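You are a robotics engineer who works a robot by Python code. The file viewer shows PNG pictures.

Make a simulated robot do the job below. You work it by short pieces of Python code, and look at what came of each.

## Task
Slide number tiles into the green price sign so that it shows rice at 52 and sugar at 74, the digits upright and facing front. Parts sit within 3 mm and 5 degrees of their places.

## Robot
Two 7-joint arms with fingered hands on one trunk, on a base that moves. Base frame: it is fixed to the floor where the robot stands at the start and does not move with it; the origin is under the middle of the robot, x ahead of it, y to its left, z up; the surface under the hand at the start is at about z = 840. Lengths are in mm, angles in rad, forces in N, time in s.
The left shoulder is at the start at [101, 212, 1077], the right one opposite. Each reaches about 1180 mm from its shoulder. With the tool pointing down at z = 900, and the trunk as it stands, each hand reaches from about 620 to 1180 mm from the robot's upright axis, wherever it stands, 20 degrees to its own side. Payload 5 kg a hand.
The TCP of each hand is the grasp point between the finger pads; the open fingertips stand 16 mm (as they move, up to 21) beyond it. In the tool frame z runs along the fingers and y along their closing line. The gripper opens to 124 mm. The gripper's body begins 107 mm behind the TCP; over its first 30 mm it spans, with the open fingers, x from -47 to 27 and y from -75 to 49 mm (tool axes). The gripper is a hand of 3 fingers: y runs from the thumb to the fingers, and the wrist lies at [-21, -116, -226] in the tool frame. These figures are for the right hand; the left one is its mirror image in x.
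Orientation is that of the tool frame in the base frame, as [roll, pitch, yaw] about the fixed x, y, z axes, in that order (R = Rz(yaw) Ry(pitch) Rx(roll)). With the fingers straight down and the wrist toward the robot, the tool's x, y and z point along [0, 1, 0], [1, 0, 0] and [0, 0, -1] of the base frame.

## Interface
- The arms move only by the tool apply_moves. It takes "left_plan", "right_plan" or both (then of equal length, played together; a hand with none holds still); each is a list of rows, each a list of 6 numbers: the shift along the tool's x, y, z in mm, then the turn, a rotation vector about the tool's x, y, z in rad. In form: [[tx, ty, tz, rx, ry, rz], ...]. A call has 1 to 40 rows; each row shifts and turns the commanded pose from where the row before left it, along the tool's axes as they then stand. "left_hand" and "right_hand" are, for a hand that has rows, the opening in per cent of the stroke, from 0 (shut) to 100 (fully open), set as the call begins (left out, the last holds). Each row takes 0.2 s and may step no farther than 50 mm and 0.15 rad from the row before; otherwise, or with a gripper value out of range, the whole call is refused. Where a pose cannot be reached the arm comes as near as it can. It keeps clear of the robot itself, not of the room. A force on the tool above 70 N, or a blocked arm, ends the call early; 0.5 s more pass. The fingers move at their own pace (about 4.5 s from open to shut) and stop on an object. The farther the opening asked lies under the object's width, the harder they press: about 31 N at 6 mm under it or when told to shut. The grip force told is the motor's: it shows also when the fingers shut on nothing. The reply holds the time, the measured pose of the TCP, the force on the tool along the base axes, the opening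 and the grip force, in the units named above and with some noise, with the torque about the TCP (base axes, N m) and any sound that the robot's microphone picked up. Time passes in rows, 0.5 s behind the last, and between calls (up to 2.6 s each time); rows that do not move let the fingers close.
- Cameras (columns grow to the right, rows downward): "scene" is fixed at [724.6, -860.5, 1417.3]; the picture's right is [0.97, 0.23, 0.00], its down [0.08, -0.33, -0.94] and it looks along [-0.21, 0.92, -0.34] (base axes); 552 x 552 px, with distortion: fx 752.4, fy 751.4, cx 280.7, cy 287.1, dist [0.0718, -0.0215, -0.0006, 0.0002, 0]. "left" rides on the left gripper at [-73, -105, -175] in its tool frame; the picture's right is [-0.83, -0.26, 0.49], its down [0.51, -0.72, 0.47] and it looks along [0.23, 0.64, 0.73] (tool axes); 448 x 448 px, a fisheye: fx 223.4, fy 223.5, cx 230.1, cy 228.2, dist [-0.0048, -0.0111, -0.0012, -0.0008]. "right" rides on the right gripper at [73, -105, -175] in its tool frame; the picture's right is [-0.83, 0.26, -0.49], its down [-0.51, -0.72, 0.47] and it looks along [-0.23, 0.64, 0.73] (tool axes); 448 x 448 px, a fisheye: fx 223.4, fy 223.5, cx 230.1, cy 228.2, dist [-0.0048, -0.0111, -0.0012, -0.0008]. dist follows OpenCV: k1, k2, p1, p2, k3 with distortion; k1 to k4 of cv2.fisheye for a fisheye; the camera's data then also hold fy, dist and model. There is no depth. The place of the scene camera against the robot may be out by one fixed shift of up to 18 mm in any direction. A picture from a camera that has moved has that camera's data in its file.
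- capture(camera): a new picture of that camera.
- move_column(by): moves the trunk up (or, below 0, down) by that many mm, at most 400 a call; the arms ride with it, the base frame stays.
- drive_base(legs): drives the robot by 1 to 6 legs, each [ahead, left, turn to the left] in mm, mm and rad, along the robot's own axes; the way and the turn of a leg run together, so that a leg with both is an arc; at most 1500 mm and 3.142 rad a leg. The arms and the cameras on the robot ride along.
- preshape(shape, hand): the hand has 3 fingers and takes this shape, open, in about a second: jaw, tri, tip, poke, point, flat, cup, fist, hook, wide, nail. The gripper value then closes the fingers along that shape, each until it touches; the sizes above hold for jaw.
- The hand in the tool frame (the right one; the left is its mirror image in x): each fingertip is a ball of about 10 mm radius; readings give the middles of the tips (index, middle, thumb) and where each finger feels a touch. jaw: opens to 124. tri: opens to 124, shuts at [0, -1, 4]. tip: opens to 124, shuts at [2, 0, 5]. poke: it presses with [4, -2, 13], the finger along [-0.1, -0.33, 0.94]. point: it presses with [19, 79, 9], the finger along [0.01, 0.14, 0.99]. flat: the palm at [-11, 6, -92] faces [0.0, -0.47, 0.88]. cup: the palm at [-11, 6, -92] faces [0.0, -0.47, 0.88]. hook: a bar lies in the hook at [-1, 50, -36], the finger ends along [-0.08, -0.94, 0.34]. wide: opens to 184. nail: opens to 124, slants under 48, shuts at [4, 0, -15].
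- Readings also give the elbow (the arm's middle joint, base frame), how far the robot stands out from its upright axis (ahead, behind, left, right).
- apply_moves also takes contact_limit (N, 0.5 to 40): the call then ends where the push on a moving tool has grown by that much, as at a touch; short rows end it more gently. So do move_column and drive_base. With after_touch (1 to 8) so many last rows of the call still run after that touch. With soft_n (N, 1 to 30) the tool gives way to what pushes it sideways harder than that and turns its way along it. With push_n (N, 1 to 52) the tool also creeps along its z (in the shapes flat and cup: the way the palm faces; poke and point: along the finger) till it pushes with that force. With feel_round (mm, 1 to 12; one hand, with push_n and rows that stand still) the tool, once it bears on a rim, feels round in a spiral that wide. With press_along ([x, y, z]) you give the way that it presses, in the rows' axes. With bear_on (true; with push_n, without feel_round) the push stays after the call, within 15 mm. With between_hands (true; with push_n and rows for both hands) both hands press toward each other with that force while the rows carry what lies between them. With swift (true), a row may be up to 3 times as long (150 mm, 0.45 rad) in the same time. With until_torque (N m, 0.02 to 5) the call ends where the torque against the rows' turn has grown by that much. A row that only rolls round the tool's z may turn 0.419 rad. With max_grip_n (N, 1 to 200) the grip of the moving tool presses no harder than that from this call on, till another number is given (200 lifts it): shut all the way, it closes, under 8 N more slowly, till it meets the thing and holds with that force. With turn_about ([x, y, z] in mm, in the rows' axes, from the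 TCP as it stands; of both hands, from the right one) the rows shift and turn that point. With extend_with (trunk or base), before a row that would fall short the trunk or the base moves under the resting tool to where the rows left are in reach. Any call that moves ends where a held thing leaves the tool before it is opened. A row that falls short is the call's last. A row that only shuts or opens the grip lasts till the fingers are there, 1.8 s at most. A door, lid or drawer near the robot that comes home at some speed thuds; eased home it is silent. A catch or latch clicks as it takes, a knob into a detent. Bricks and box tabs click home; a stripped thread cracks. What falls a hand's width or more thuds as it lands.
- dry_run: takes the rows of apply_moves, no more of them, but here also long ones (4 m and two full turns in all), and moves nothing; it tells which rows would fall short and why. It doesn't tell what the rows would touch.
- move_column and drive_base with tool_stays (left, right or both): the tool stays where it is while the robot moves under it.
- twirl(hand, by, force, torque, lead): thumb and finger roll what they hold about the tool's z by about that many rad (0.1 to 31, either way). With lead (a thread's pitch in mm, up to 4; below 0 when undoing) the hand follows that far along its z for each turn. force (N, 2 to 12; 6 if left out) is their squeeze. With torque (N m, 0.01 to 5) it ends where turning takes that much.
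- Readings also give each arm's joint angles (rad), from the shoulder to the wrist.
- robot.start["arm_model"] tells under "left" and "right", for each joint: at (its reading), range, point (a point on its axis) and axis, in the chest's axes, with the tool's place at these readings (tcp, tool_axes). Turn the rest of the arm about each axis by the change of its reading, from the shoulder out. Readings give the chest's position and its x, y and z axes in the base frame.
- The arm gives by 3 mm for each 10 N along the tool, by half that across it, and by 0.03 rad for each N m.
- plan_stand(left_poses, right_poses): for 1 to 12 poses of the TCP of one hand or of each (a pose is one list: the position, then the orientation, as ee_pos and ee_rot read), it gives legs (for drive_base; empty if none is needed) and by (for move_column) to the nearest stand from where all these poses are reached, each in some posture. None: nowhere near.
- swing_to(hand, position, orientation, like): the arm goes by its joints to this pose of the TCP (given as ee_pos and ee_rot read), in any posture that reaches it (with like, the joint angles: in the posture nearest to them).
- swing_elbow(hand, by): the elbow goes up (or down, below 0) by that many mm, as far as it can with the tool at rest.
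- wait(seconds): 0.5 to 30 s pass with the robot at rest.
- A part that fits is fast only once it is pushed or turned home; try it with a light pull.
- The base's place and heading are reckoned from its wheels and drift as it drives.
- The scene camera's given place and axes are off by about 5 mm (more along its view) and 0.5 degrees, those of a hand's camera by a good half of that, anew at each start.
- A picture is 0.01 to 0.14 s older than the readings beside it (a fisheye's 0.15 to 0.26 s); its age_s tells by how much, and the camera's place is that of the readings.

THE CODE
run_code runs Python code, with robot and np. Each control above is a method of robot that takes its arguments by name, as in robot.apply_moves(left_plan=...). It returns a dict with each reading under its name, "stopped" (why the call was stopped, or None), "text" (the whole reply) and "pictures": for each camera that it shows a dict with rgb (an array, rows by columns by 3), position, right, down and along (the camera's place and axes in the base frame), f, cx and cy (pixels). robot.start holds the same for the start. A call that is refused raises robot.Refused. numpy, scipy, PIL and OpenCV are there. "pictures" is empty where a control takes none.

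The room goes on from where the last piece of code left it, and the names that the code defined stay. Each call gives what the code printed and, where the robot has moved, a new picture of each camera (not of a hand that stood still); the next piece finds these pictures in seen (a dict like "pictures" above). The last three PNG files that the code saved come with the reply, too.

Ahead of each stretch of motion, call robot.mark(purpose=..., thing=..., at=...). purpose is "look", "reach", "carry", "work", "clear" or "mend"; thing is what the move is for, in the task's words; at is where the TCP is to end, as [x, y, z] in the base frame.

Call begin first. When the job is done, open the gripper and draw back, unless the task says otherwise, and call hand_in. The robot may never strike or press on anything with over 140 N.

Request:
begin()

```text
The code runs in /workdir/runs/start0.
clock: 0.0
left_ee_pos: [670.4, 531.2, 1140.2]
left_ee_rot: [3.141, 0.001, 1.568]
left_force: [0.2, 0.1, -0.8]
left_ft_torque: [0.02, 0.01, 0.01]
left_gripper_width: 123.7
left_gripper_force: 0.0
left_shape: jaw
left_fingertips: [[-8.8, 71.8, 3.6], [15.4, 71.0, 4.9], [-0.4, -72.0, 1.7]]
left_joint angles: [1.714, 1.096, -0.164, 1.78, 1.189, -1.939, 0.279]
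left_elbow: [316.8, 636.2, 1002.3]
right_ee_pos: [717.4, -53.2, 1200.3]
right_ee_rot: [3.141, 0.0, 1.571]
right_force: [-0.2, -0.2, -0.4]
right_ft_torque: [-0.01, -0.01, 0.03]
right_gripper_width: 123.9
right_gripper_force: 0.1
right_shape: jaw
right_fingertips: [[8.9, 71.1, 3.7], [-16.2, 72.2, 5.3], [0.2, -71.4, 1.9]]
right_joint angles: [2.332, 0.497, -0.925, 1.81, 1.176, -2.011, 1.073]
right_elbow: [530.1, -415.6, 1152.2]
trunk travel left (down, up): [-266.0, 298.0]
robot x, y, heading: [-0.0, -0.9, 0.001]
stands out: [813.0, 298.0, 723.0, 506.0]
chest position: [84.9, 1.7, 1089.5]
chest axes: [[0.8028, 0.0, -0.5962], [0.0, 1.0, 0.0], [0.5962, 0.0, 0.8028]]
at 0 s; pictures: scene, right, left
```

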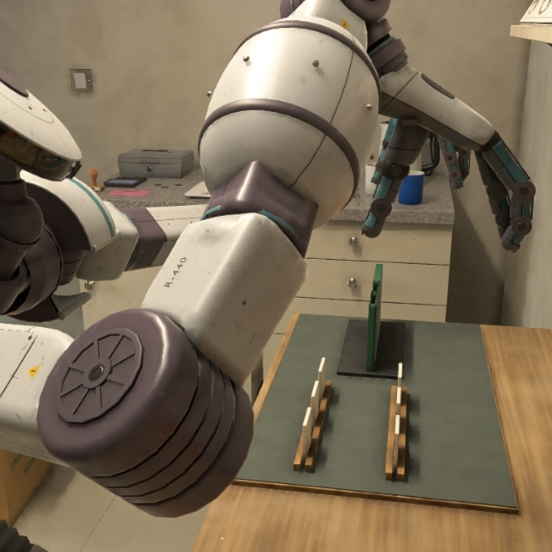

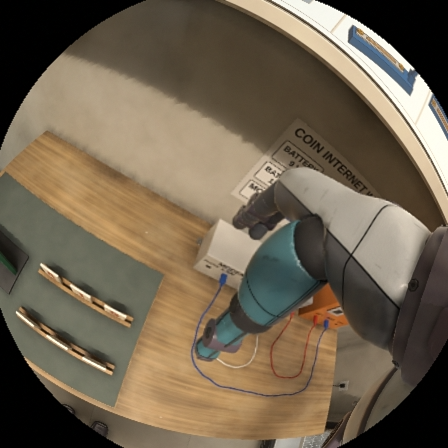

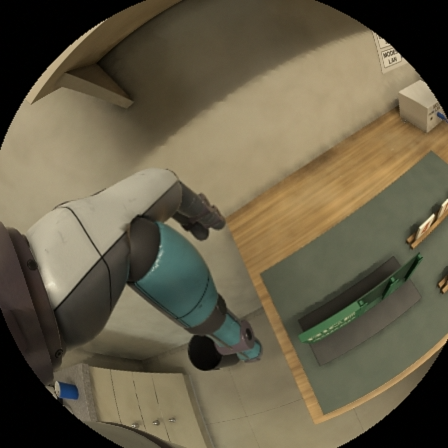

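```python
import numpy as np, cv2
from PIL import Image
print(robot.start.keys())
P=robot.start['pictures']
for k,v in P.items():
    print(k,{a:(b if a!='rgb' else b.shape) for a,b in v.items()})
def save(img,name,box=None,s=3):
    im=Image.fromarray(np.asarray(img).astype(np.uint8))
    if box: im=im.crop(box)
    im=im.resize((int(im.width*s),int(im.height*s)),Image.LANCZOS); im.save(name)
save(P['scene']['rgb'],'a.png',(250,240,530,520),4)
save(P['right']['rgb'],'b.png',(0,200,180,420),5)
save(P['left']['rgb'],'c.png',(268,170,448,400),5)
print(robot.start['arm_model'])
```

```text
dict_keys(['stopped', 'text', 'clock', 'left_ee_pos', 'left_ee_rot', 'left_force', 'left_ft_torque', 'left_gripper_width', 'left_gripper_force', 'left_shape', 'left_fingertips', 'left_joint angles', 'left_elbow', 'right_ee_pos', 'right_ee_rot', 'right_force', 'right_ft_torque', 'right_gripper_width', 'right_gripper_force', 'right_shape', 'right_fingertips', 'right_joint angles', 'right_elbow', 'trunk travel left (down, up)', 'robot x, y, heading', 'stands out', 'chest position', 'chest axes', 'pictures', 'arm_model'])
scene {'position': array([ 724.6, -860.5, 1417.3]), 'right': array([0.9739, 0.2269, 0.    ]), 'down': array([ 0.0762, -0.3269, -0.942 ]), 'along': array([-0.2138,  0.9174, -0.3356]), 'f': 752.4, 'cx': 280.7, 'cy': 287.1, 'fy': 751.4, 'dist': array([ 0.0718, -0.0215, -0.0006,  0.0002,  0.    ]), 'model': 'radial', 'age_s': 0.061, 'rgb': (552, 552, 3)}
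right {'position': array([ 612.8,   20.1, 1375.1]), 'right': array([ 0.2614, -0.8296,  0.4935]), 'down': array([-0.7217, -0.5074, -0.4707]), 'along': array([ 0.6409, -0.2332, -0.7314]), 'f': 223.4, 'cx': 230.1, 'cy': 228.2, 'fy': 223.5, 'dist': array([-0.0048, -0.0111, -0.0012, -0.0008]), 'model': 'fisheye', 'age_s': 0.241, 'rgb': (448, 448, 3)}
left {'position': array([ 564.1,  457.5, 1313.1]), 'right': array([-0.2609, -0.8311, -0.4912]), 'down': array([-0.7214,  0.5059, -0.4729]), 'along': array([ 0.6415,  0.2309, -0.7315]), 'f': 223.4, 'cx': 230.1, 'cy': 228.2, 'fy': 223.5, 'dist': array([-0.0048, -0.0111, -0.0012, -0.0008]), 'model': 'fisheye', 'age_s': 0.196, 'rgb': (448, 448, 3)}
{'left': {'at': [1.71374, 1.09589, -0.16336, 1.78006, 1.18787, -1.93871, 0.27995], 'range': [[-1.15192, 2.96706], [-0.40143, 2.56563], [-2.56563, 2.56563], [0.03491, 2.51327], [-2.86234, 2.86234], [-2.00713, 2.00713], [-3.00197, 3.00197]], 'point': [[20.0, 127.9, 0.0], [20.0, 211.7, 0.0], [85.0, 339.4, 9.3], [236.6, 634.5, 67.0], [239.6, 628.8, 212.6], [212.1, 551.5, 501.5], [264.8, 551.5, 486.0]], 'axis': [[0.0, -1.0, 0.0], [-0.1425, 0.0, 0.9898], [-0.4526, -0.8893, -0.0652], [0.8917, -0.4512, -0.0359], [0.0916, 0.2575, -0.9619], [-0.078, -0.9612, -0.2647], [-0.9592, 0.0, 0.2826]], 'slides': [False, False, False, False, False, False, False], 'tcp': [439.5, 530.1, 389.5], 'tool_axes': [[-0.0001, 1.0, -0.0004], [0.803, 0.0003, 0.596], [0.596, -0.0003, -0.803]]}, 'right': {'at': [2.33193, 0.49759, -0.92537, 1.80956, 1.17565, -2.0101, 1.07285], 'range': [[-1.15192, 2.96706], [-0.40143, 2.56563], [-2.56563, 2.56563], [0.03491, 2.51327], [-2.86234, 2.86234], [-2.00713, 2.00713], [-3.00197, 3.00197]], 'point': [[20.0, -128.0, 0.0], [20.0, -211.7, 0.0], [111.3, -280.2, 87.0], [319.4, -414.9, 315.0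], [300.1, -313.3, 417.8], [214.4, -74.5, 578.5], [267.2, -74.6, 563.0]], 'axis': [[0.0, -1.0, 0.0], [0.6898, 0.0, -0.724], [0.6362, -0.4774, 0.6061], [-0.7589, -0.5285, 0.3804], [-0.2853, 0.795, 0.5354], [0.2481, -0.4783, 0.8424], [0.9592, -0.0003, -0.2827]], 'slides': [False, False, False, False, False, False, False], 'tcp': [441.8, -53.2, 466.5], 'tool_axes': [[0.0005, 1.0, 0.0007], [0.803, -0.0008, 0.5959], [0.5959, 0.0003, -0.803]]}}
at 0 s; pictures: a.png, b.png, c.png
```

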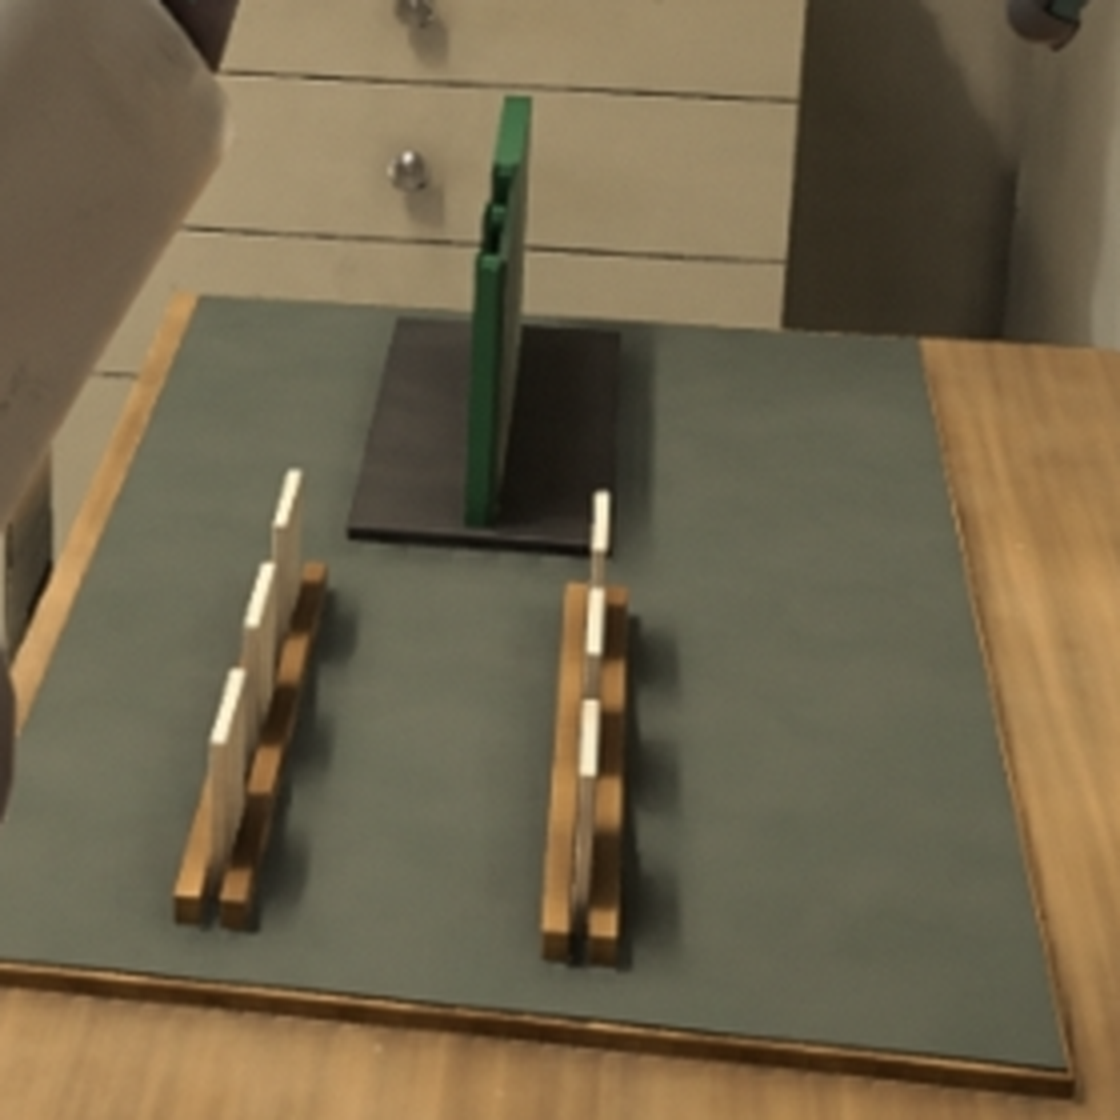

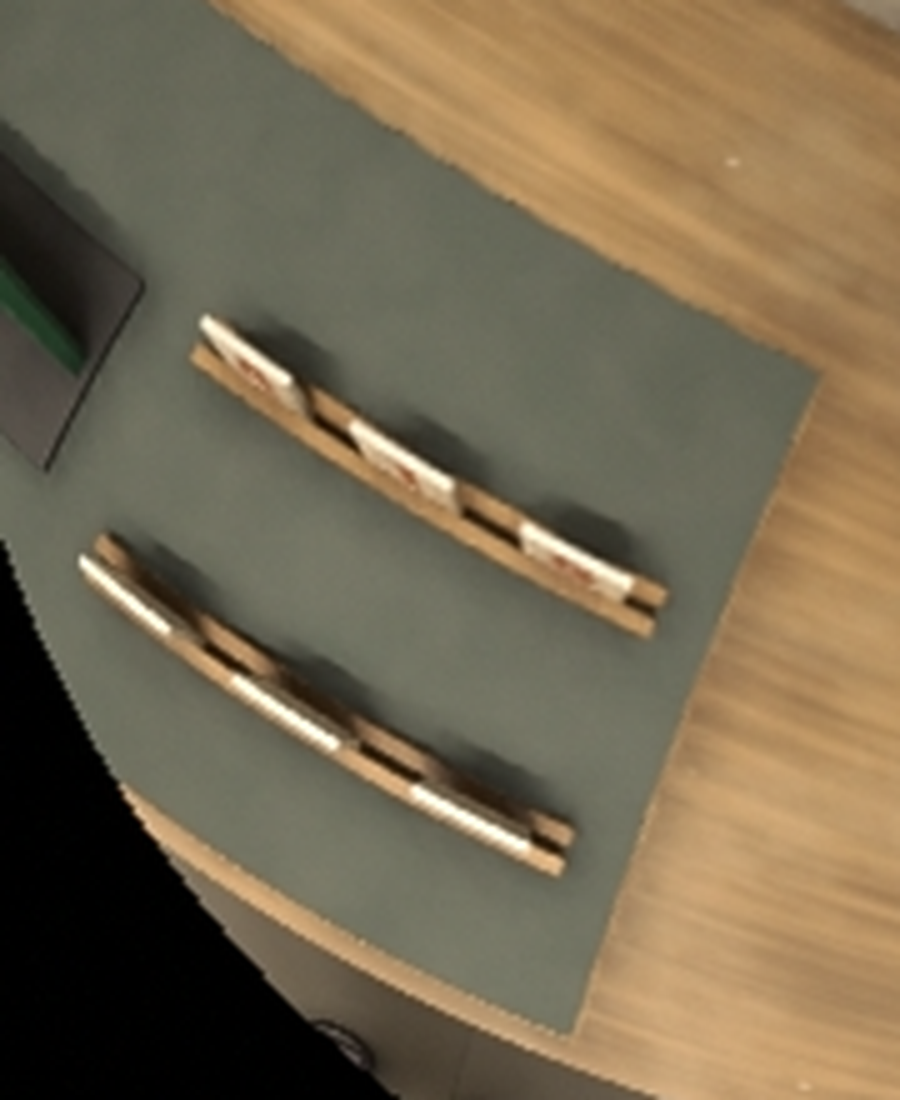

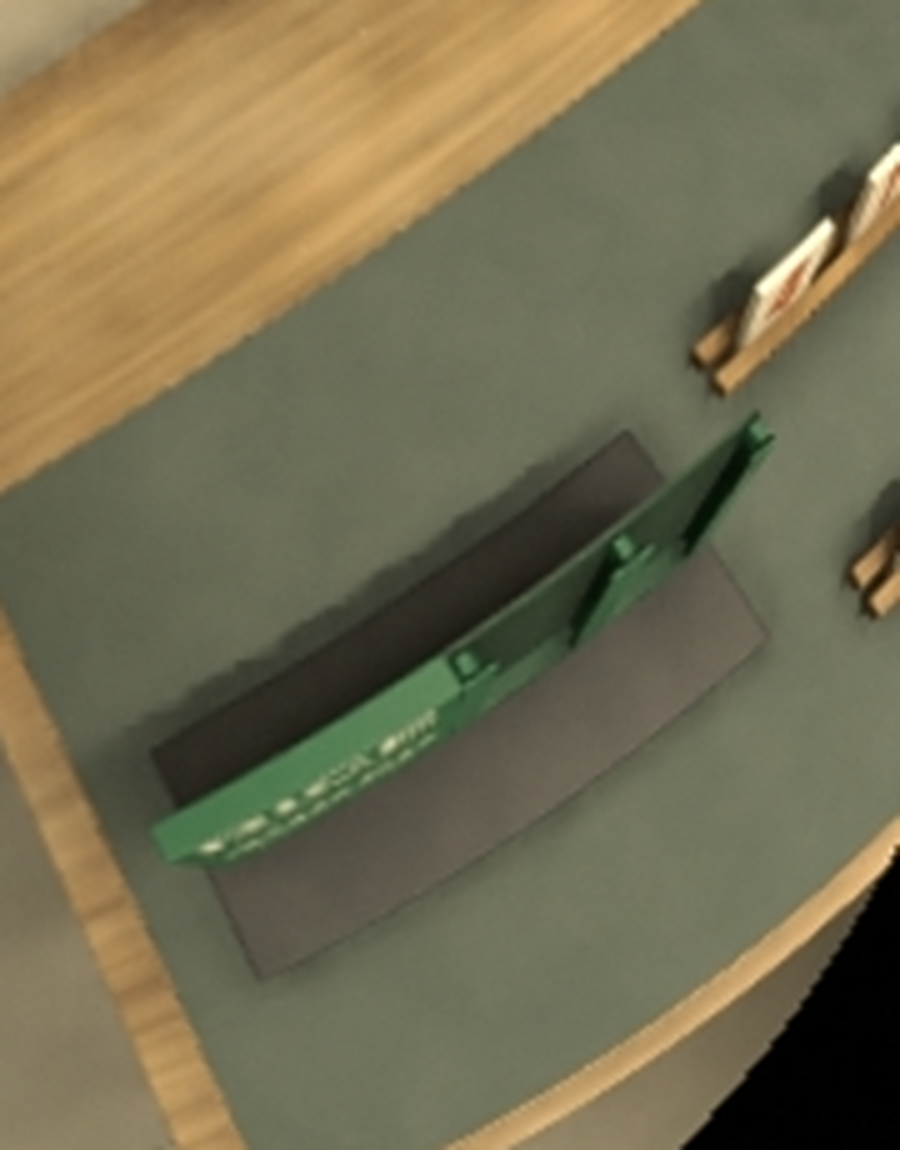

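```python
from scipy.spatial.transform import Rotation as Rot
from scipy.optimize import least_squares
def Rc(c):
    R=np.array([c['right'],c['down'],c['along']],float)
    u,s,vt=np.linalg.svd(R); return u@vt
def proj(c,X):
    X=np.asarray(X,float); sh=X.shape[:-1]
    q=(X.reshape(-1,3)-c['position'])@Rc(c).T
    d=c['dist']
    if c['model']=='fisheye':
        r=np.hypot(q[:,0],q[:,1]); th=np.arctan2(r,q[:,2])
        td=th*(1+d[0]*th**2+d[1]*th**4+d[2]*th**6+d[3]*th**8)
        x=q[:,0]/np.maximum(r,1e-9)*td; y=q[:,1]/np.maximum(r,1e-9)*td
    else:
        a=q[:,0]/q[:,2]; b=q[:,1]/q[:,2]; r2=a*a+b*b
        k=1+d[0]*r2+d[1]*r2**2+d[4]*r2**3
        x=a*k+2*d[2]*a*b+d[3]*(r2+2*a*a); y=b*k+d[2]*(r2+2*b*b)+2*d[3]*a*b
    return np.stack([c['f']*x+c['cx'],c['fy']*y+c['cy']],-1).reshape(sh+(2,))
def ray(c,uv):
    x=(uv[0]-c['cx'])/c['f']; y=(uv[1]-c['cy'])/c['fy']; d=c['dist']
    if c['model']=='fisheye':
        td=np.hypot(x,y); th=td
        for _ in range(30):
            th=th-(th*(1+d[0]*th**2+d[1]*th**4+d[2]*th**6+d[3]*th**8)-td)/(1+3*d[0]*th**2+5*d[1]*th**4+7*d[2]*th**6+9*d[3]*th**8)
        v=np.array([x/td*np.sin(th),y/td*np.sin(th),np.cos(th)])
    else:
        p=cv2.undistortPoints(np.array([[[x,y]]],float),np.eye(3),np.array(d,float))[0,0]
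        v=np.array([p[0],p[1],1]); v/=np.linalg.norm(v)
    return Rc(c).T@v
def onplane(c,uv,ax,val):
    r=ray(c,uv); return c['position']+r*(val-c['position'][ax])/r[ax]
def tri(obs):
    A=np.zeros((3,3)); b=np.zeros(3)
    for c,uv in obs:
        r=ray(c,uv); M=np.eye(3)-np.outer(r,r); A+=M; b+=M@c['position']
    X=np.linalg.solve(A,b)
    return X,[np.round(proj(c,X)-uv,1) for c,uv in obs]
def rect(c,o,eu,ev,W,H,s=3):
    u,v=np.meshgrid((np.arange(int(W*s))+.5)/s,(np.arange(int(H*s))+.5)/s)
    X=np.array(o,float)+u[...,None]*np.array(eu,float)+v[...,None]*np.array(ev,float)
    p=proj(c,X).astype(np.float32)
    return cv2.remap(np.ascontiguousarray(c['rgb']).astype(np.uint8),p[...,0],p[...,1],cv2.INTER_CUBIC)
np.set_printoptions(precision=1,suppress=True)
S,R0,L0=P['scene'],P['right'],P['left']
sa=lambda x,y:(250+(x+.5)/4-.5,240+(y+.5)/4-.5)
rb=lambda x,y:(0+(x+.5)/5-.5,200+(y+.5)/5-.5)
lc=lambda x,y:(268+(x+.5)/5-.5,170+(y+.5)/5-.5)
print('base far right',tri([(S,sa(612,545)),(R0,rb(143,285)),(L0,lc(628,431))]))
print('base near right',tri([(S,sa(350,532)),(R0,rb(45,468)),(L0,lc(768,633))]))
print('base near left',tri([(S,sa(398,319)),(L0,lc(260,978))]))
print('base far left',tri([(S,sa(620,333)),(L0,lc(151,750))]))
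print('sign top left',tri([(S,sa(518,98)),(L0,lc(160,845))]))
print('sign top right',tri([(S,sa(490,260)),(L0,lc(762,428))]))
print('far tile1 top left',tri([(S,sa(602,492)),(R0,rb(204,320)),(L0,lc(755,292))]))
print('far tile2 top left',tri([(S,sa(597,590)),(R0,rb(354,425))]))
print('far tile2 top right',tri([(S,sa(594,652)),(R0,rb(453,484))]))
print('far tile3 top left',tri([(S,sa(591,702)),(R0,rb(524,527))]))
print('far tile3 top right',tri([(S,sa(588,772)),(R0,rb(632,581))]))
print('near tile1 top left',tri([(S,sa(294,471)),(R0,rb(83,560))]))
print('near tile1 top right',tri([(S,sa(282,526)),(R0,rb(168,630))]))
print('near tile2 top left',tri([(S,sa(267,565)),(R0,rb(234,680))]))
print('near tile2 top right',tri([(S,sa(253,627)),(R0,rb(337,746))]))
print('near tile3 top left',tri([(S,sa(236,671)),(R0,rb(414,790))]))
print('near tile3 top right',tri([(S,sa(220,741)),(R0,rb(527,847))]))
print('mat corner',tri([(S,sa(1066,1068)),(R0,rb(820,375)),(L0,(432,152))]))
```

```text
base far right (array([669.2, 292.4, 854.6]), [array([2.6, 0.4]), array([-0.8,  0.3]), array([1. , 0.6])])
base near right (array([562. , 286.4, 852.2]), [array([ 3.7, -0.1]), array([-0.3,  1.6]), array([0.5, 1. ])])
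base near left (array([546.6, 526.7, 852.9]), [array([2.6, 0.1]), array([1.2, 2.1])])
base far left (array([654.8, 531.8, 854.7]), [array([ 2.3, -0.4]), array([1.2, 1.8])])
sign top left (array([601.1, 520.5, 975.4]), [array([ 2.5, -0.3]), array([1.6, 2.6])])
sign top right (array([612.8, 297.4, 976.2]), [array([ 2.5, -0.1]), array([1.5, 1.9])])
far tile1 top left (array([668.8, 229.9, 907.5]), [array([3.7, 0.6]), array([-1.1,  0.4]), array([1.5, 0.8])])
far tile2 top left (array([671.2, 143.7, 909.4]), [array([ 2.1, -0.2]), array([-0.5,  1.4])])
far tile2 top right (array([674. ,  95.3, 909.7]), [array([ 2.2, -0.2]), array([-0.5,  1.4])])
far tile3 top left (array([675.2,  61.8, 908.3]), [array([ 1.8, -0.1]), array([-0.4,  1.1])])
far tile3 top right (array([678.1,  13.1, 909.5]), [array([ 1.8, -0.1]), array([-0.3,  1.1])])
near tile1 top left (array([546.6, 222.4, 907.3]), [array([2.9, 0.3]), array([-0.7,  1.9])])
near tile1 top right (array([549.2, 174.5, 906.1]), [array([2.2, 0.3]), array([-0.5,  1.5])])
near tile2 top left (array([549.7, 140.1, 906.4]), [array([2.3, 0.3]), array([-0.5,  1.5])])
near tile2 top right (array([552.8,  91.3, 906. ]), [array([1.7, 0.2]), array([-0.3,  1.1])])
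near tile3 top left (array([553.9,  56.7, 906.7]), [array([2.2, 0.3]), array([-0.4,  1.4])])
near tile3 top right (array([557. ,   8.4, 906.8]), [array([1.5, 0.2]), array([-0.2,  0.9])])
mat corner (array([827.3, -23.8, 846.8]), [array([0.1, 0.9]), array([-0.7, -0. ]), array([ 0.1, -0.5])])
at 0 s; pictures: none, as the robot has not moved
```

```python
def avgcap(cam,n=6):
    cs=[robot.capture(camera=cam)['pictures'][cam] for _ in range(n)]
    c=dict(cs[-1]); c['rgb']=np.mean([x['rgb'].astype(float) for x in cs],0).round().astype(np.uint8)
    for k in ('position','right','down','along'): c[k]=np.mean([x[k] for x in cs],0)
    return c
S=avgcap('scene');R0=avgcap('right');L0=avgcap('left')
a=0.047
ey=np.array([np.sin(a),-np.cos(a),0]); ez=np.array([0,0,-1.])
ims=[]
for c in (R0,L0):
    ims.append(rect(c,[666,250,925],ey,ez,260,90,4))
ims.append(rect(L0,[594,540,990],ey,ez,260,150,4))
Image.fromarray(np.vstack(ims)).save('a.png')
ims=[rect(c,[850,600,848],[0,-1,0],[-1,0,0],700,420,1.5) for c in (R0,L0)]
Image.fromarray(np.vstack(ims)).save('b.png')
save(S['rgb'],'c.png',None,2)
```

```text
at 0 s; pictures: a.png, b.png, c.png
```

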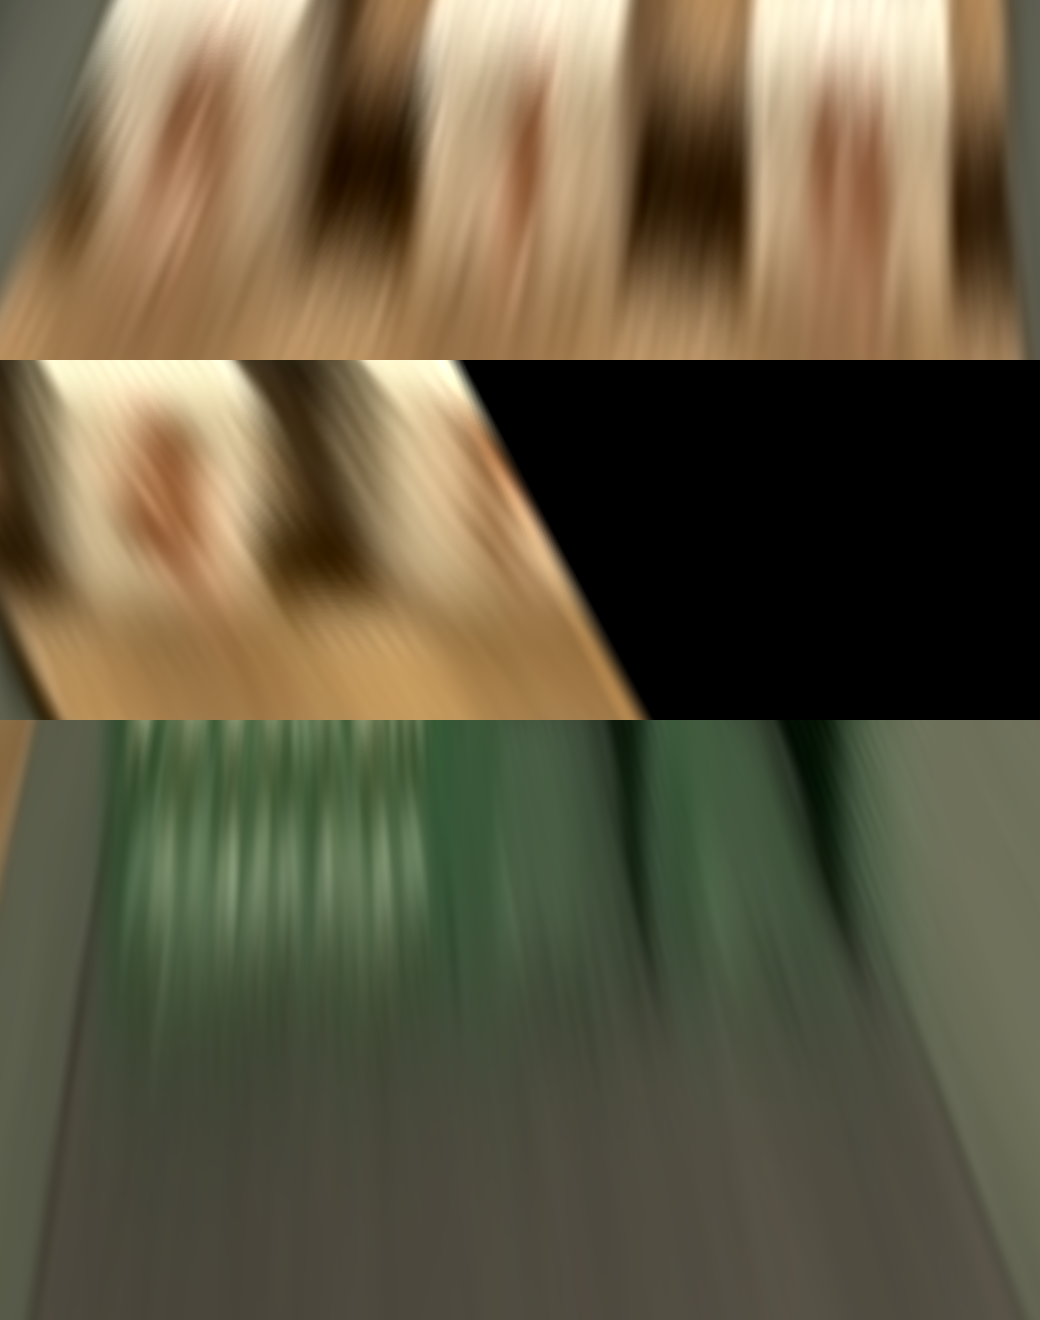

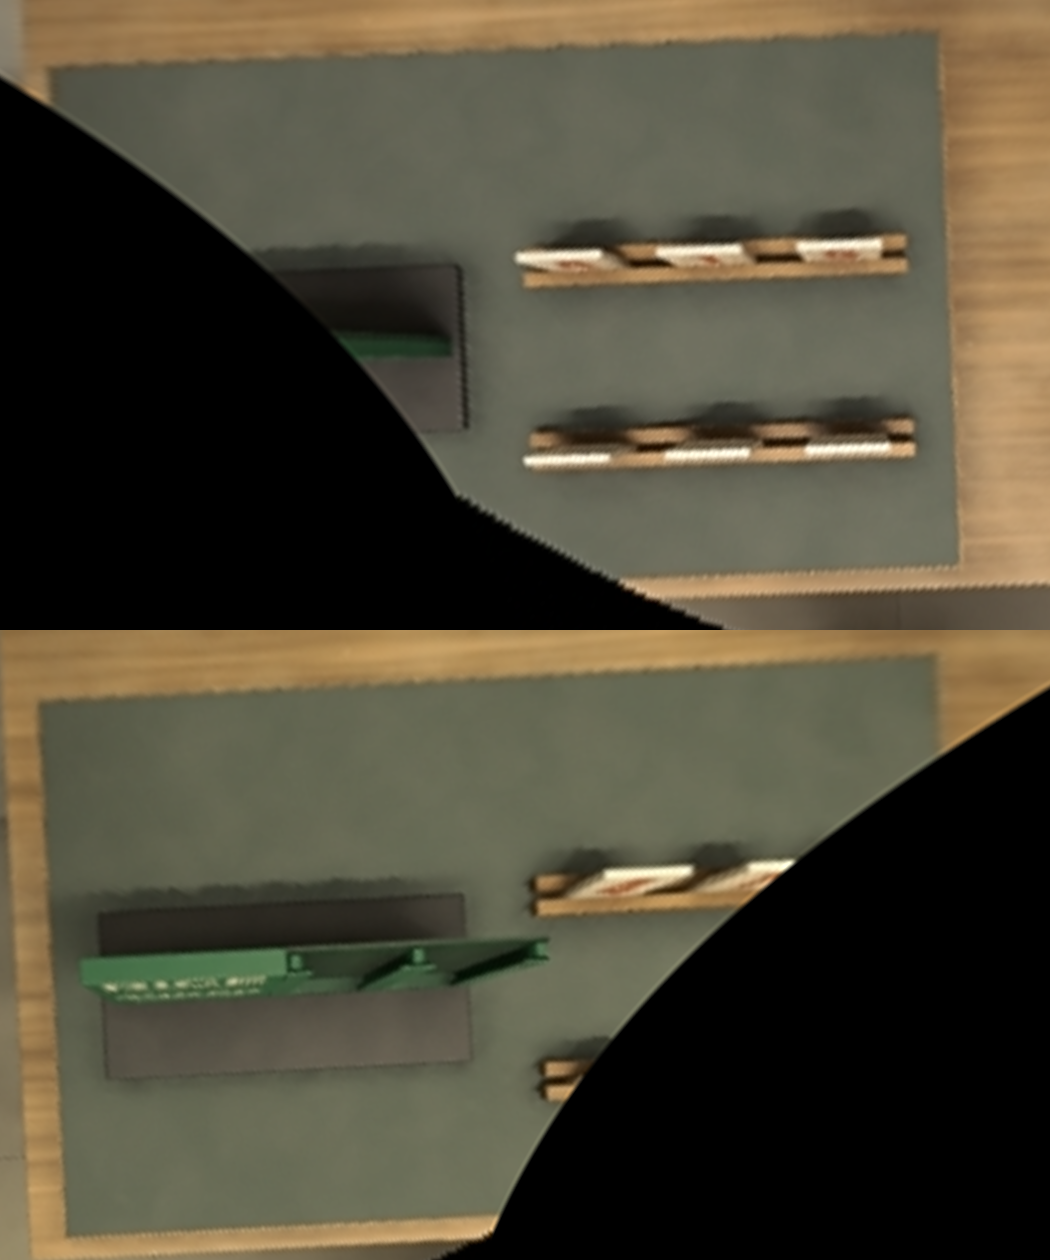

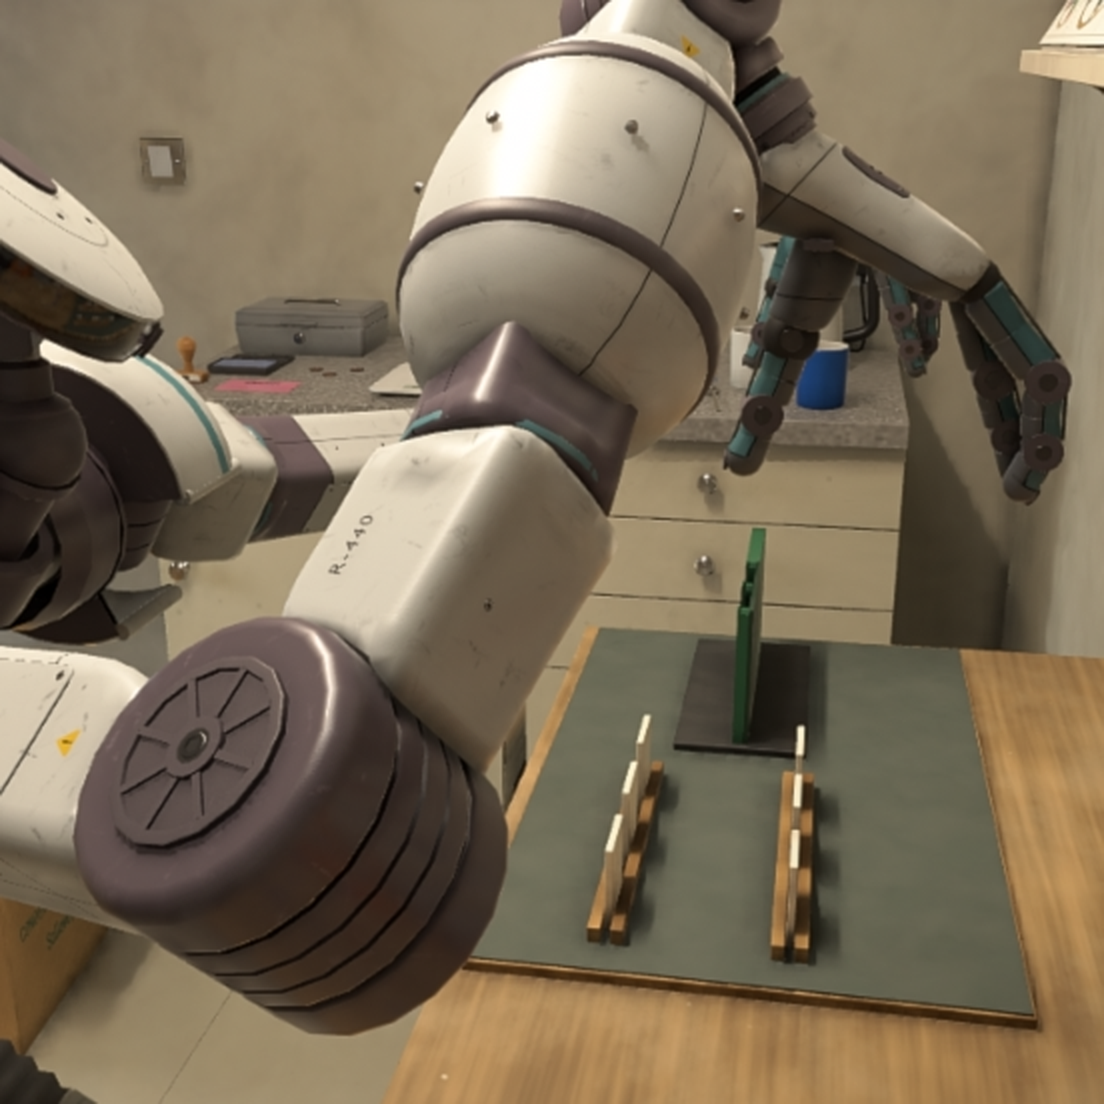

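```python
yaw=np.pi/2+0.047
o=[np.pi,0,yaw]
poses=[[548,198,897]+o,[556,32,897]+o,[556,32,1000]+o,[670,205,897]+o,[677,37,897]+o,[608,380,1060]+o,[608,380,985]+o,[611,325,1060]+o,[548,198,1050]+o]
print(robot.plan_stand(left_poses=poses))
print(robot.plan_stand(right_poses=poses))
for uv in [(20,520),(52,470),(0,530),(262,400),(100,520)]:
    print(uv,onplane(S,uv,2,0))
print('wall',onplane(R0,(47,130),2,840),onplane(L0,(228,218),2,840))
print('cup',tri([(S,(411,187)),(L0,(67,391))]))
print('shelf corner',tri([(S,(511,33)),(L0,(32,104))]))
save(R0['rgb'],'a.png',None,2.4);save(L0['rgb'],'b.png',None,2.4)
```

```text
{'stopped': None, 'text': 'legs: [[-75.0, 0.0, 0.0]]\nby: 0.0', 'legs': [[-75.0, 0.0, 0.0]], 'by': 0.0, 'pictures': {}}
{'stopped': None, 'text': 'legs: []\nby: 0.0', 'legs': [], 'by': 0.0, 'pictures': {}}
(20, 520) [-464.6  820.5    0. ]
(52, 470) [-505.8 1079.3    0. ]
(0, 530) [-495.9  766.8    0. ]
(262, 400) [  51.5 1703.1    0. ]
(100, 520) [-232.7  870.4    0. ]
wall [1027.2  597.8  840. ] [1018.2  602.2  840. ]
cup (array([ 597.6, 1492.2,  924.4]), [array([ 1.5, -0.8]), array([0.7, 1. ])])
shelf corner (array([ 798.8,  596.6, 1384. ]), [array([0.5, 2.8]), array([-2.9, -1.6])])
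at 0 s; pictures: scene, a.png, b.png
```

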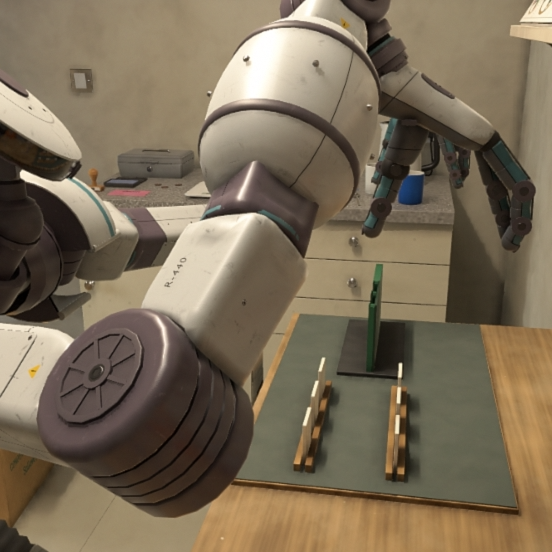

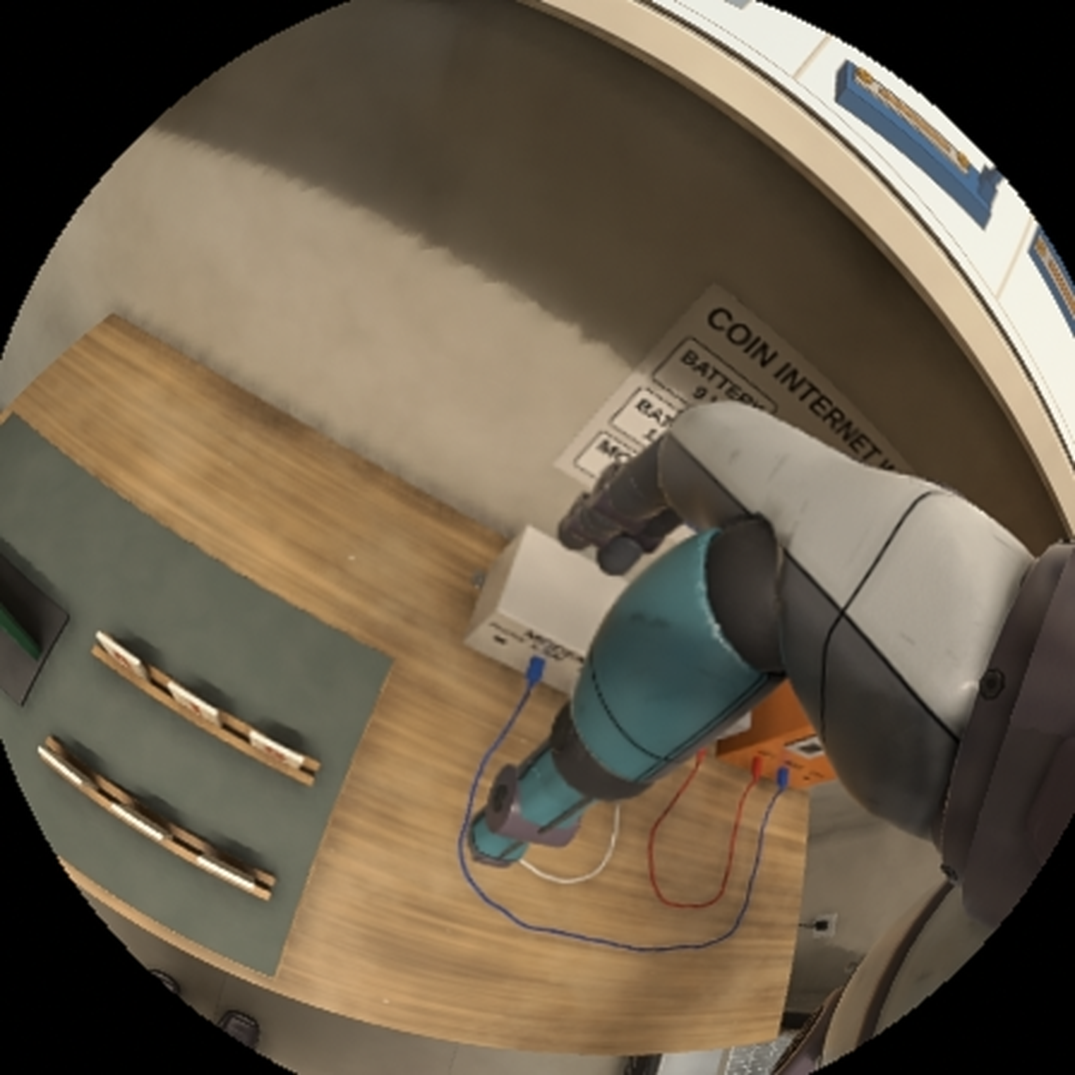

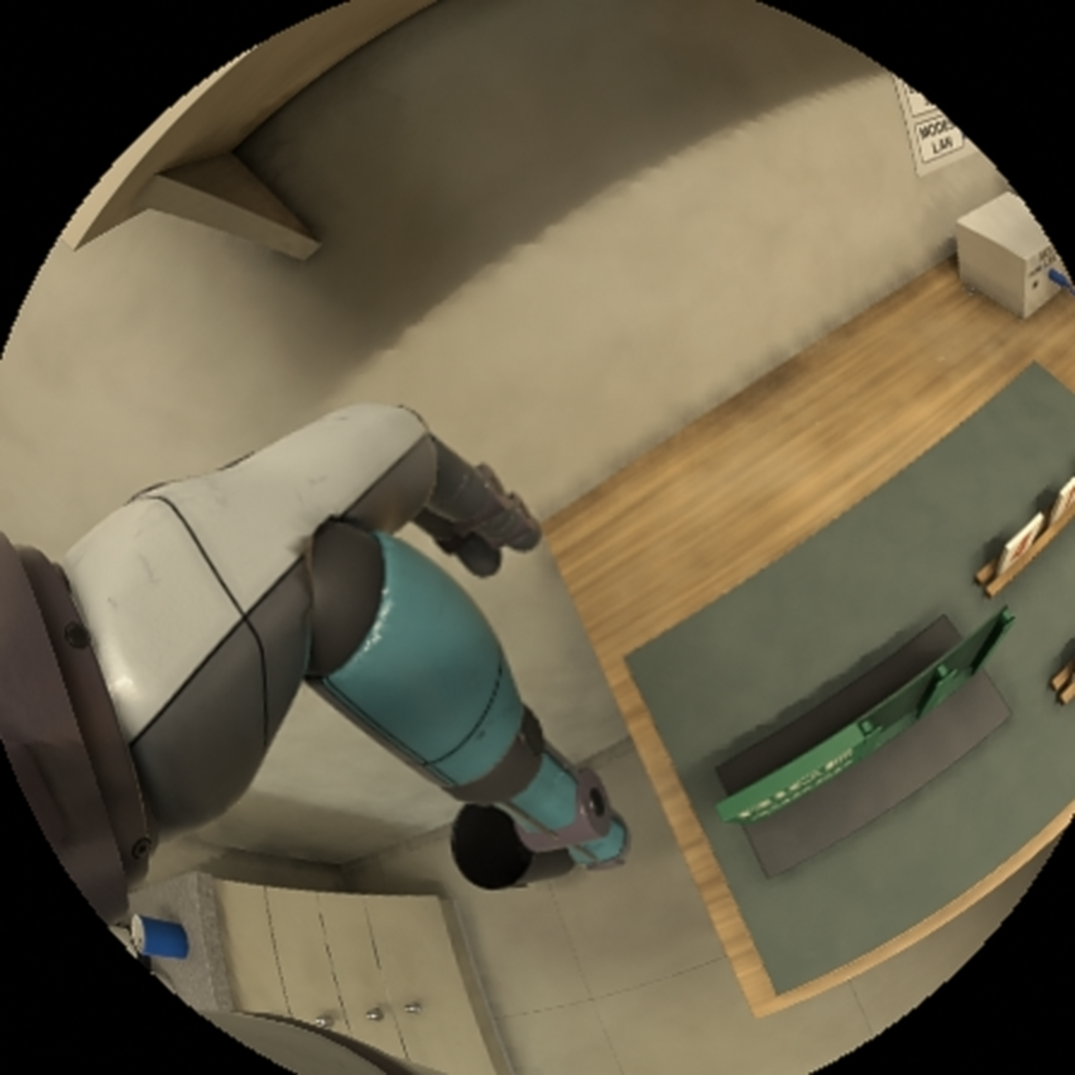

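```python
AM=robot.start['arm_model']
def fk(side,q,cp,ca):
    m=AM[side]; R=np.eye(3); t=np.zeros(3); pts=[]
    for i in range(7):
        p=np.array(m['point'][i]); ax=np.array(m['axis'][i]); ax/=np.linalg.norm(ax)
        pts.append(R@p+t)
        Ri=Rot.from_rotvec(ax*(q[i]-m['at'][i])).as_matrix()
        t=R@(p-Ri@p)+t; R=R@Ri
    C=np.array(ca).T
    return C@(R@np.array(m['tcp'])+t)+cp, C@R@np.array(m['tool_axes']).T, [C@p+cp for p in pts]
def ik(side,p,Rm,cp,ca,q0=None):
    m=AM[side]; rg=np.array(m['range']); q0=np.array(m['at'] if q0 is None else q0)
    def f(q):
        a,b,_=fk(side,q,cp,ca)
        mg=np.minimum(q-rg[:,0],rg[:,1]-q)
        return np.r_[a-p,300*Rot.from_matrix(b@Rm.T).as_rotvec(),1.0*(q-q0),10*np.maximum(0,0.2-mg)]
    r=least_squares(f,np.clip(q0,rg[:,0]+1e-3,rg[:,1]-1e-3),bounds=(rg[:,0],rg[:,1]))
    q=r.x; mg=np.minimum(q-rg[:,0],rg[:,1]-q)
    return q,np.linalg.norm(r.fun[:6]),mg.min(),mg.argmin(),fk(side,q,cp,ca)[2][3]
cp0=np.array(robot.start['chest position']); ca0=robot.start['chest axes']
Rd=Rot.from_euler('xyz',o).as_matrix()
for side,offs in (('left',[(-100,-100),(-200,-100),(-200,-200),(-260,-150)]),('right',[(0,0),(-150,200)])):
  for off in offs:
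    print(side,off)
    for p in poses:
        q,e,mg,j,el=ik(side,np.array(p[:3],float),Rd,cp0+[off[0],off[1],0],ca0)
        print('  ',p[:3],round(e,1),round(mg,2),j,np.round(q,2).tolist(),el)
```

```text
left (-100, -100)
   [548, 198, 897] 0.0 0.2 5 [1.28, 0.93, -0.3, 2.3, 0.87, -1.81, 0.78] [204.5 489.4 859.9]
   [556, 32, 897] 0.0 0.18 5 [1.76, 0.8, -0.93, 2.29, 0.86, -1.83, 1.2] [328.2 436.8 941.6]
   [556, 32, 1000] 0.0 0.18 5 [2.07, 0.82, -1.04, 2.24, 1.11, -1.83, 1.25] [ 347.8  443.6 1048.4]
   [670, 205, 897] 0.0 0.28 5 [1.45, 0.8, -0.43, 1.98, 0.78, -1.73, 0.63] [272.8 445.7 863.5]
   [677, 37, 897] 0.0 0.19 5 [1.65, 0.61, -0.74, 1.98, 0.69, -1.81, 0.89] [359.  366.4 882.7]
   [608, 380, 1060] 0.0 0.2 5 [1.59, 1.08, -0.24, 1.88, 1.12, -1.81, 0.42] [212.  530.3 969. ]
   [608, 380, 985] 0.0 0.28 5 [1.35, 1.06, -0.12, 1.94, 1.05, -1.72, 0.41] [183.4 528.4 920.7]
   [611, 325, 1060] 0.0 0.2 5 [1.67, 1.06, -0.36, 1.94, 1.12, -1.81, 0.54] [230.1 523.5 980.3]
   [548, 198, 1050] 0.0 0.19 5 [1.87, 1.08, -0.65, 2.2, 1.21, -1.82, 0.91] [ 242.1  524.5 1022.4]
left (-200, -100)
   [548, 198, 897] 0.0 0.25 5 [1.42, 0.81, -0.42, 2.05, 0.79, -1.75, 0.66] [163.9 450.8 860.4]
   [556, 32, 897] 0.0 0.19 5 [1.67, 0.64, -0.78, 2.04, 0.72, -1.82, 0.95] [255.2 379.7 893.8]
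   [556, 32, 1000] 0.0 0.18 5 [1.96, 0.7, -0.92, 1.99, 0.95, -1.82, 1.03] [ 280.4  397.8 1005. ]
   [670, 205, 897] 0.0 0.37 5 [1.59, 0.68, -0.51, 1.7, 0.71, -1.64, 0.51] [229.4 402.3 880.6]
   [677, 37, 897] 0.0 0.28 5 [1.67, 0.46, -0.67, 1.69, 0.58, -1.73, 0.69] [292.  307.3 878.4]
   [608, 380, 1060] 0.0 0.22 5 [1.75, 0.9, -0.35, 1.62, 0.95, -1.78, 0.29] [191.  480.3 970.9]
   [608, 380, 985] 0.0 0.33 5 [1.58, 0.93, -0.32, 1.68, 0.94, -1.68, 0.32] [160.2 489.7 931.4]
   [611, 325, 1060] 0.0 0.2 5 [1.77, 0.86, -0.41, 1.68, 0.94, -1.81, 0.39] [208.6 465.7 970.7]
   [548, 198, 1050] 0.0 0.19 5 [1.87, 0.91, -0.66, 1.95, 1.05, -1.82, 0.75] [ 204.5  476.8 1000.2]
left (-200, -200)
   [548, 198, 897] 0.0 0.36 5 [1.32, 0.94, -0.28, 1.97, 0.88, -1.64, 0.52] [110.9 394.4 875.4]
   [556, 32, 897] 0.0 0.2 5 [1.5, 0.72, -0.52, 2.05, 0.72, -1.81, 0.74] [203.7 313.5 857.5]
   [556, 32, 1000] 0.0 0.19 5 [1.82, 0.81, -0.71, 2.0, 0.95, -1.82, 0.85] [231.5 344.  969.6]
   [670, 205, 897] 0.0 0.44 5 [1.55, 0.79, -0.43, 1.62, 0.79, -1.57, 0.38] [195.9 342.4 890.6]
   [677, 37, 897] 0.0 0.33 5 [1.63, 0.6, -0.58, 1.7, 0.66, -1.68, 0.59] [257.5 265.4 878.7]
   [608, 380, 1060] 0.0 0.29 5 [1.75, 0.97, -0.31, 1.46, 0.99, -1.72, 0.12] [166.3 402.1 984.4]
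   [608, 380, 985] 0.0 0.4 5 [1.57, 1.0, -0.27, 1.52, 0.99, -1.61, 0.14] [135.9 410.6 946.4]
   [611, 325, 1060] 0.0 0.26 5 [1.75, 0.93, -0.34, 1.55, 0.96, -1.75, 0.21] [180.3 390.2 976.8]
   [548, 198, 1050] 0.0 0.2 5 [1.72, 0.97, -0.43, 1.88, 1.04, -1.81, 0.54] [166.2 399.1 972.6]
left (-260, -150)
   [548, 198, 897] 0.0 0.35 5 [1.47, 0.81, -0.42, 1.85, 0.79, -1.66, 0.53] [115.6 399.6 873.2]
   [556, 32, 897] 0.0 0.22 5 [1.59, 0.58, -0.6, 1.88, 0.64, -1.79, 0.72] [192.8 308.4 862.3]
   [556, 32, 1000] 0.0 0.19 5 [1.86, 0.65, -0.75, 1.84, 0.84, -1.82, 0.81] [221.5 333.4 966. ]
   [670, 205, 897] 0.0 0.46 5 [1.66, 0.66, -0.52, 1.47, 0.72, -1.54, 0.37] [189. 343. 902.]
   [677, 37, 897] 0.0 0.39 5 [1.72, 0.47, -0.65, 1.51, 0.6, -1.62, 0.57] [239.7 260.2 897.6]
   [608, 380, 1060] 0.0 0.31 5 [1.85, 0.85, -0.41, 1.37, 0.9, -1.7, 0.14] [158.6 412.9 993.4]
   [608, 380, 985] 0.0 0.4 5 [1.7, 0.87, -0.37, 1.43, 0.9, -1.6, 0.16] [133.2 422.2 950.9]
   [611, 325, 1060] 0.0 0.28 5 [1.85, 0.81, -0.43, 1.44, 0.88, -1.73, 0.23] [172.3 398.2 986.6]
   [548, 198, 1050] 0.0 0.2 5 [1.81, 0.82, -0.53, 1.76, 0.94, -1.81, 0.55] [165.1 402.  975.4]
right (0, 0)
   [548, 198, 897] 0.0 0.19 5 [2.26, 0.15, -1.51, 2.13, 1.04, -1.82, 1.85] [ 578.5 -247.1 1104.6]
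   [556, 32, 897] 0.0 0.12 3 [2.16, 0.54, -1.4, 2.39, 1.0, -1.82, 1.68] [ 529.6 -424.9 1063.1]
   [556, 32, 1000] 0.0 0.18 3 [2.36, 0.53, -1.32, 2.33, 1.25, -1.82, 1.66] [ 523.9 -423.9 1152.1]
   [670, 205, 897] 0.0 0.2 5 [2.07, 0.16, -1.34, 1.89, 0.84, -1.81, 1.49] [ 575.4 -252.5 1020.5]
   [677, 37, 897] 0.0 0.2 5 [1.96, 0.5, -1.19, 2.12, 0.84, -1.81, 1.33] [ 527.  -408.1  980.6]
   [608, 380, 1060] 0.0 0.19 5 [2.45, -0.21, -1.34, 1.52, 1.14, -1.81, 1.58] [ 546.6  -77.4 1195.7]
   [608, 380, 985] 0.0 0.19 5 [2.32, -0.2, -1.38, 1.58, 1.03, -1.81, 1.62] [ 558.7  -78.4 1134.6]
   [611, 325, 1060] 0.0 0.19 5 [2.45, -0.09, -1.35, 1.65, 1.18, -1.82, 1.61] [ 558.3 -132.1 1199.9]
   [548, 198, 1050] 0.0 0.19 5 [2.51, 0.16, -1.37, 2.04, 1.32, -1.82, 1.77] [ 554.5 -252.3 1228. ]
right (-150, 200)
   [548, 198, 897] 0.0 0.25 5 [1.93, 0.57, -1.16, 2.11, 0.85, -1.76, 1.25] [ 359.4 -240.8  977.2]
   [556, 32, 897] 0.0 0.34 3 [1.86, 0.92, -1.05, 2.17, 0.95, -1.58, 1.05] [ 252.5 -372.   986.9]
   [556, 32, 1000] 0.0 0.28 5 [1.99, 0.87, -0.95, 2.12, 1.09, -1.73, 1.0] [ 279.7 -355.4 1025.2]
   [670, 205, 897] 0.0 0.4 5 [1.97, 0.49, -1.17, 1.78, 0.83, -1.6, 1.07] [ 379.7 -206.   988.9]
   [677, 37, 897] 0.0 0.51 5 [1.91, 0.77, -1.07, 1.85, 0.92, -1.49, 0.88] [ 303.4 -322.2  985.5]
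   [608, 380, 1060] 0.0 0.2 5 [2.26, 0.15, -1.18, 1.63, 0.99, -1.81, 1.24] [ 427.5  -50.5 1115.3]
   [608, 380, 985] 0.0 0.22 5 [2.13, 0.17, -1.2, 1.69, 0.88, -1.79, 1.26] [ 427.9  -56.3 1054.3]
   [611, 325, 1060] 0.0 0.2 5 [2.24, 0.26, -1.16, 1.71, 1.01, -1.81, 1.21] [ 421.1 -100.6 1107.6]
   [548, 198, 1050] 0.0 0.2 5 [2.24, 0.55, -1.15, 2.02, 1.13, -1.81, 1.26] [ 374.8 -233.1 1103.9]
at 0 s; pictures: none, as the robot has not moved
```

```python
for uv in [(300,440),(265,443),(322,437),(100,428),(65,408),(343,385),(323,432),(337,330)]:
    print(uv,np.round(ray(R0,uv),2).tolist(),onplane(R0,uv,2,0),onplane(R0,uv,2,840))
save(R0['rgb'],'a.png',(230,350,370,448),7)
im=L0['rgb'].copy()
for off,col in (((-220,-150),(255,0,0)),((-220,-100),(0,0,255))):
    c=dict(L0); c['position']=L0['position']+[off[0],off[1],0]
    for quad in ([[596,520,976],[602,410,976],[602,410,855],[596,520,855]],[[602,410,976],[607,297,976],[607,297,855],[602,410,855]],[[546,222,907],[557,8,907],[557,8,860],[546,222,860]],[[668,230,907],[678,13,907],[678,13,860],[668,230,860]]):
        cv2.polylines(im,[proj(c,quad).round().astype(np.int32)],True,col,1)
save(im,'b.png',None,2)
```

```text
(300, 440) [-0.18, -0.75, -0.63] [  229.3 -1617.2     0. ] [ 463.6 -617.   840. ]
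(265, 443) [-0.21, -0.66, -0.72] [  214.2 -1231.1     0. ] [ 457.7 -466.8  840. ]
(322, 437) [-0.16, -0.81, -0.57] [  234.2 -1931.5     0. ] [ 465.5 -739.4  840. ]
(100, 428) [-0.37, -0.08, -0.93] [  61.9 -102.2    0. ] [398.4 -27.5 840. ]
(65, 408) [-0.36, 0.07, -0.93] [ 77.3 121.3   0. ] [404.4  59.5 840. ]
(343, 385) [0.08, -0.84, -0.54] [  814.  -2108.3     0. ] [ 691.1 -808.1  840. ]
(323, 432) [-0.13, -0.81, -0.57] [  292.  -1924.6     0. ] [ 488.  -736.7  840. ]
(337, 330) [0.32, -0.77, -0.56] [ 1392.  -1882.7     0. ] [ 916.  -720.4  840. ]
at 0 s; pictures: a.png, b.png
```

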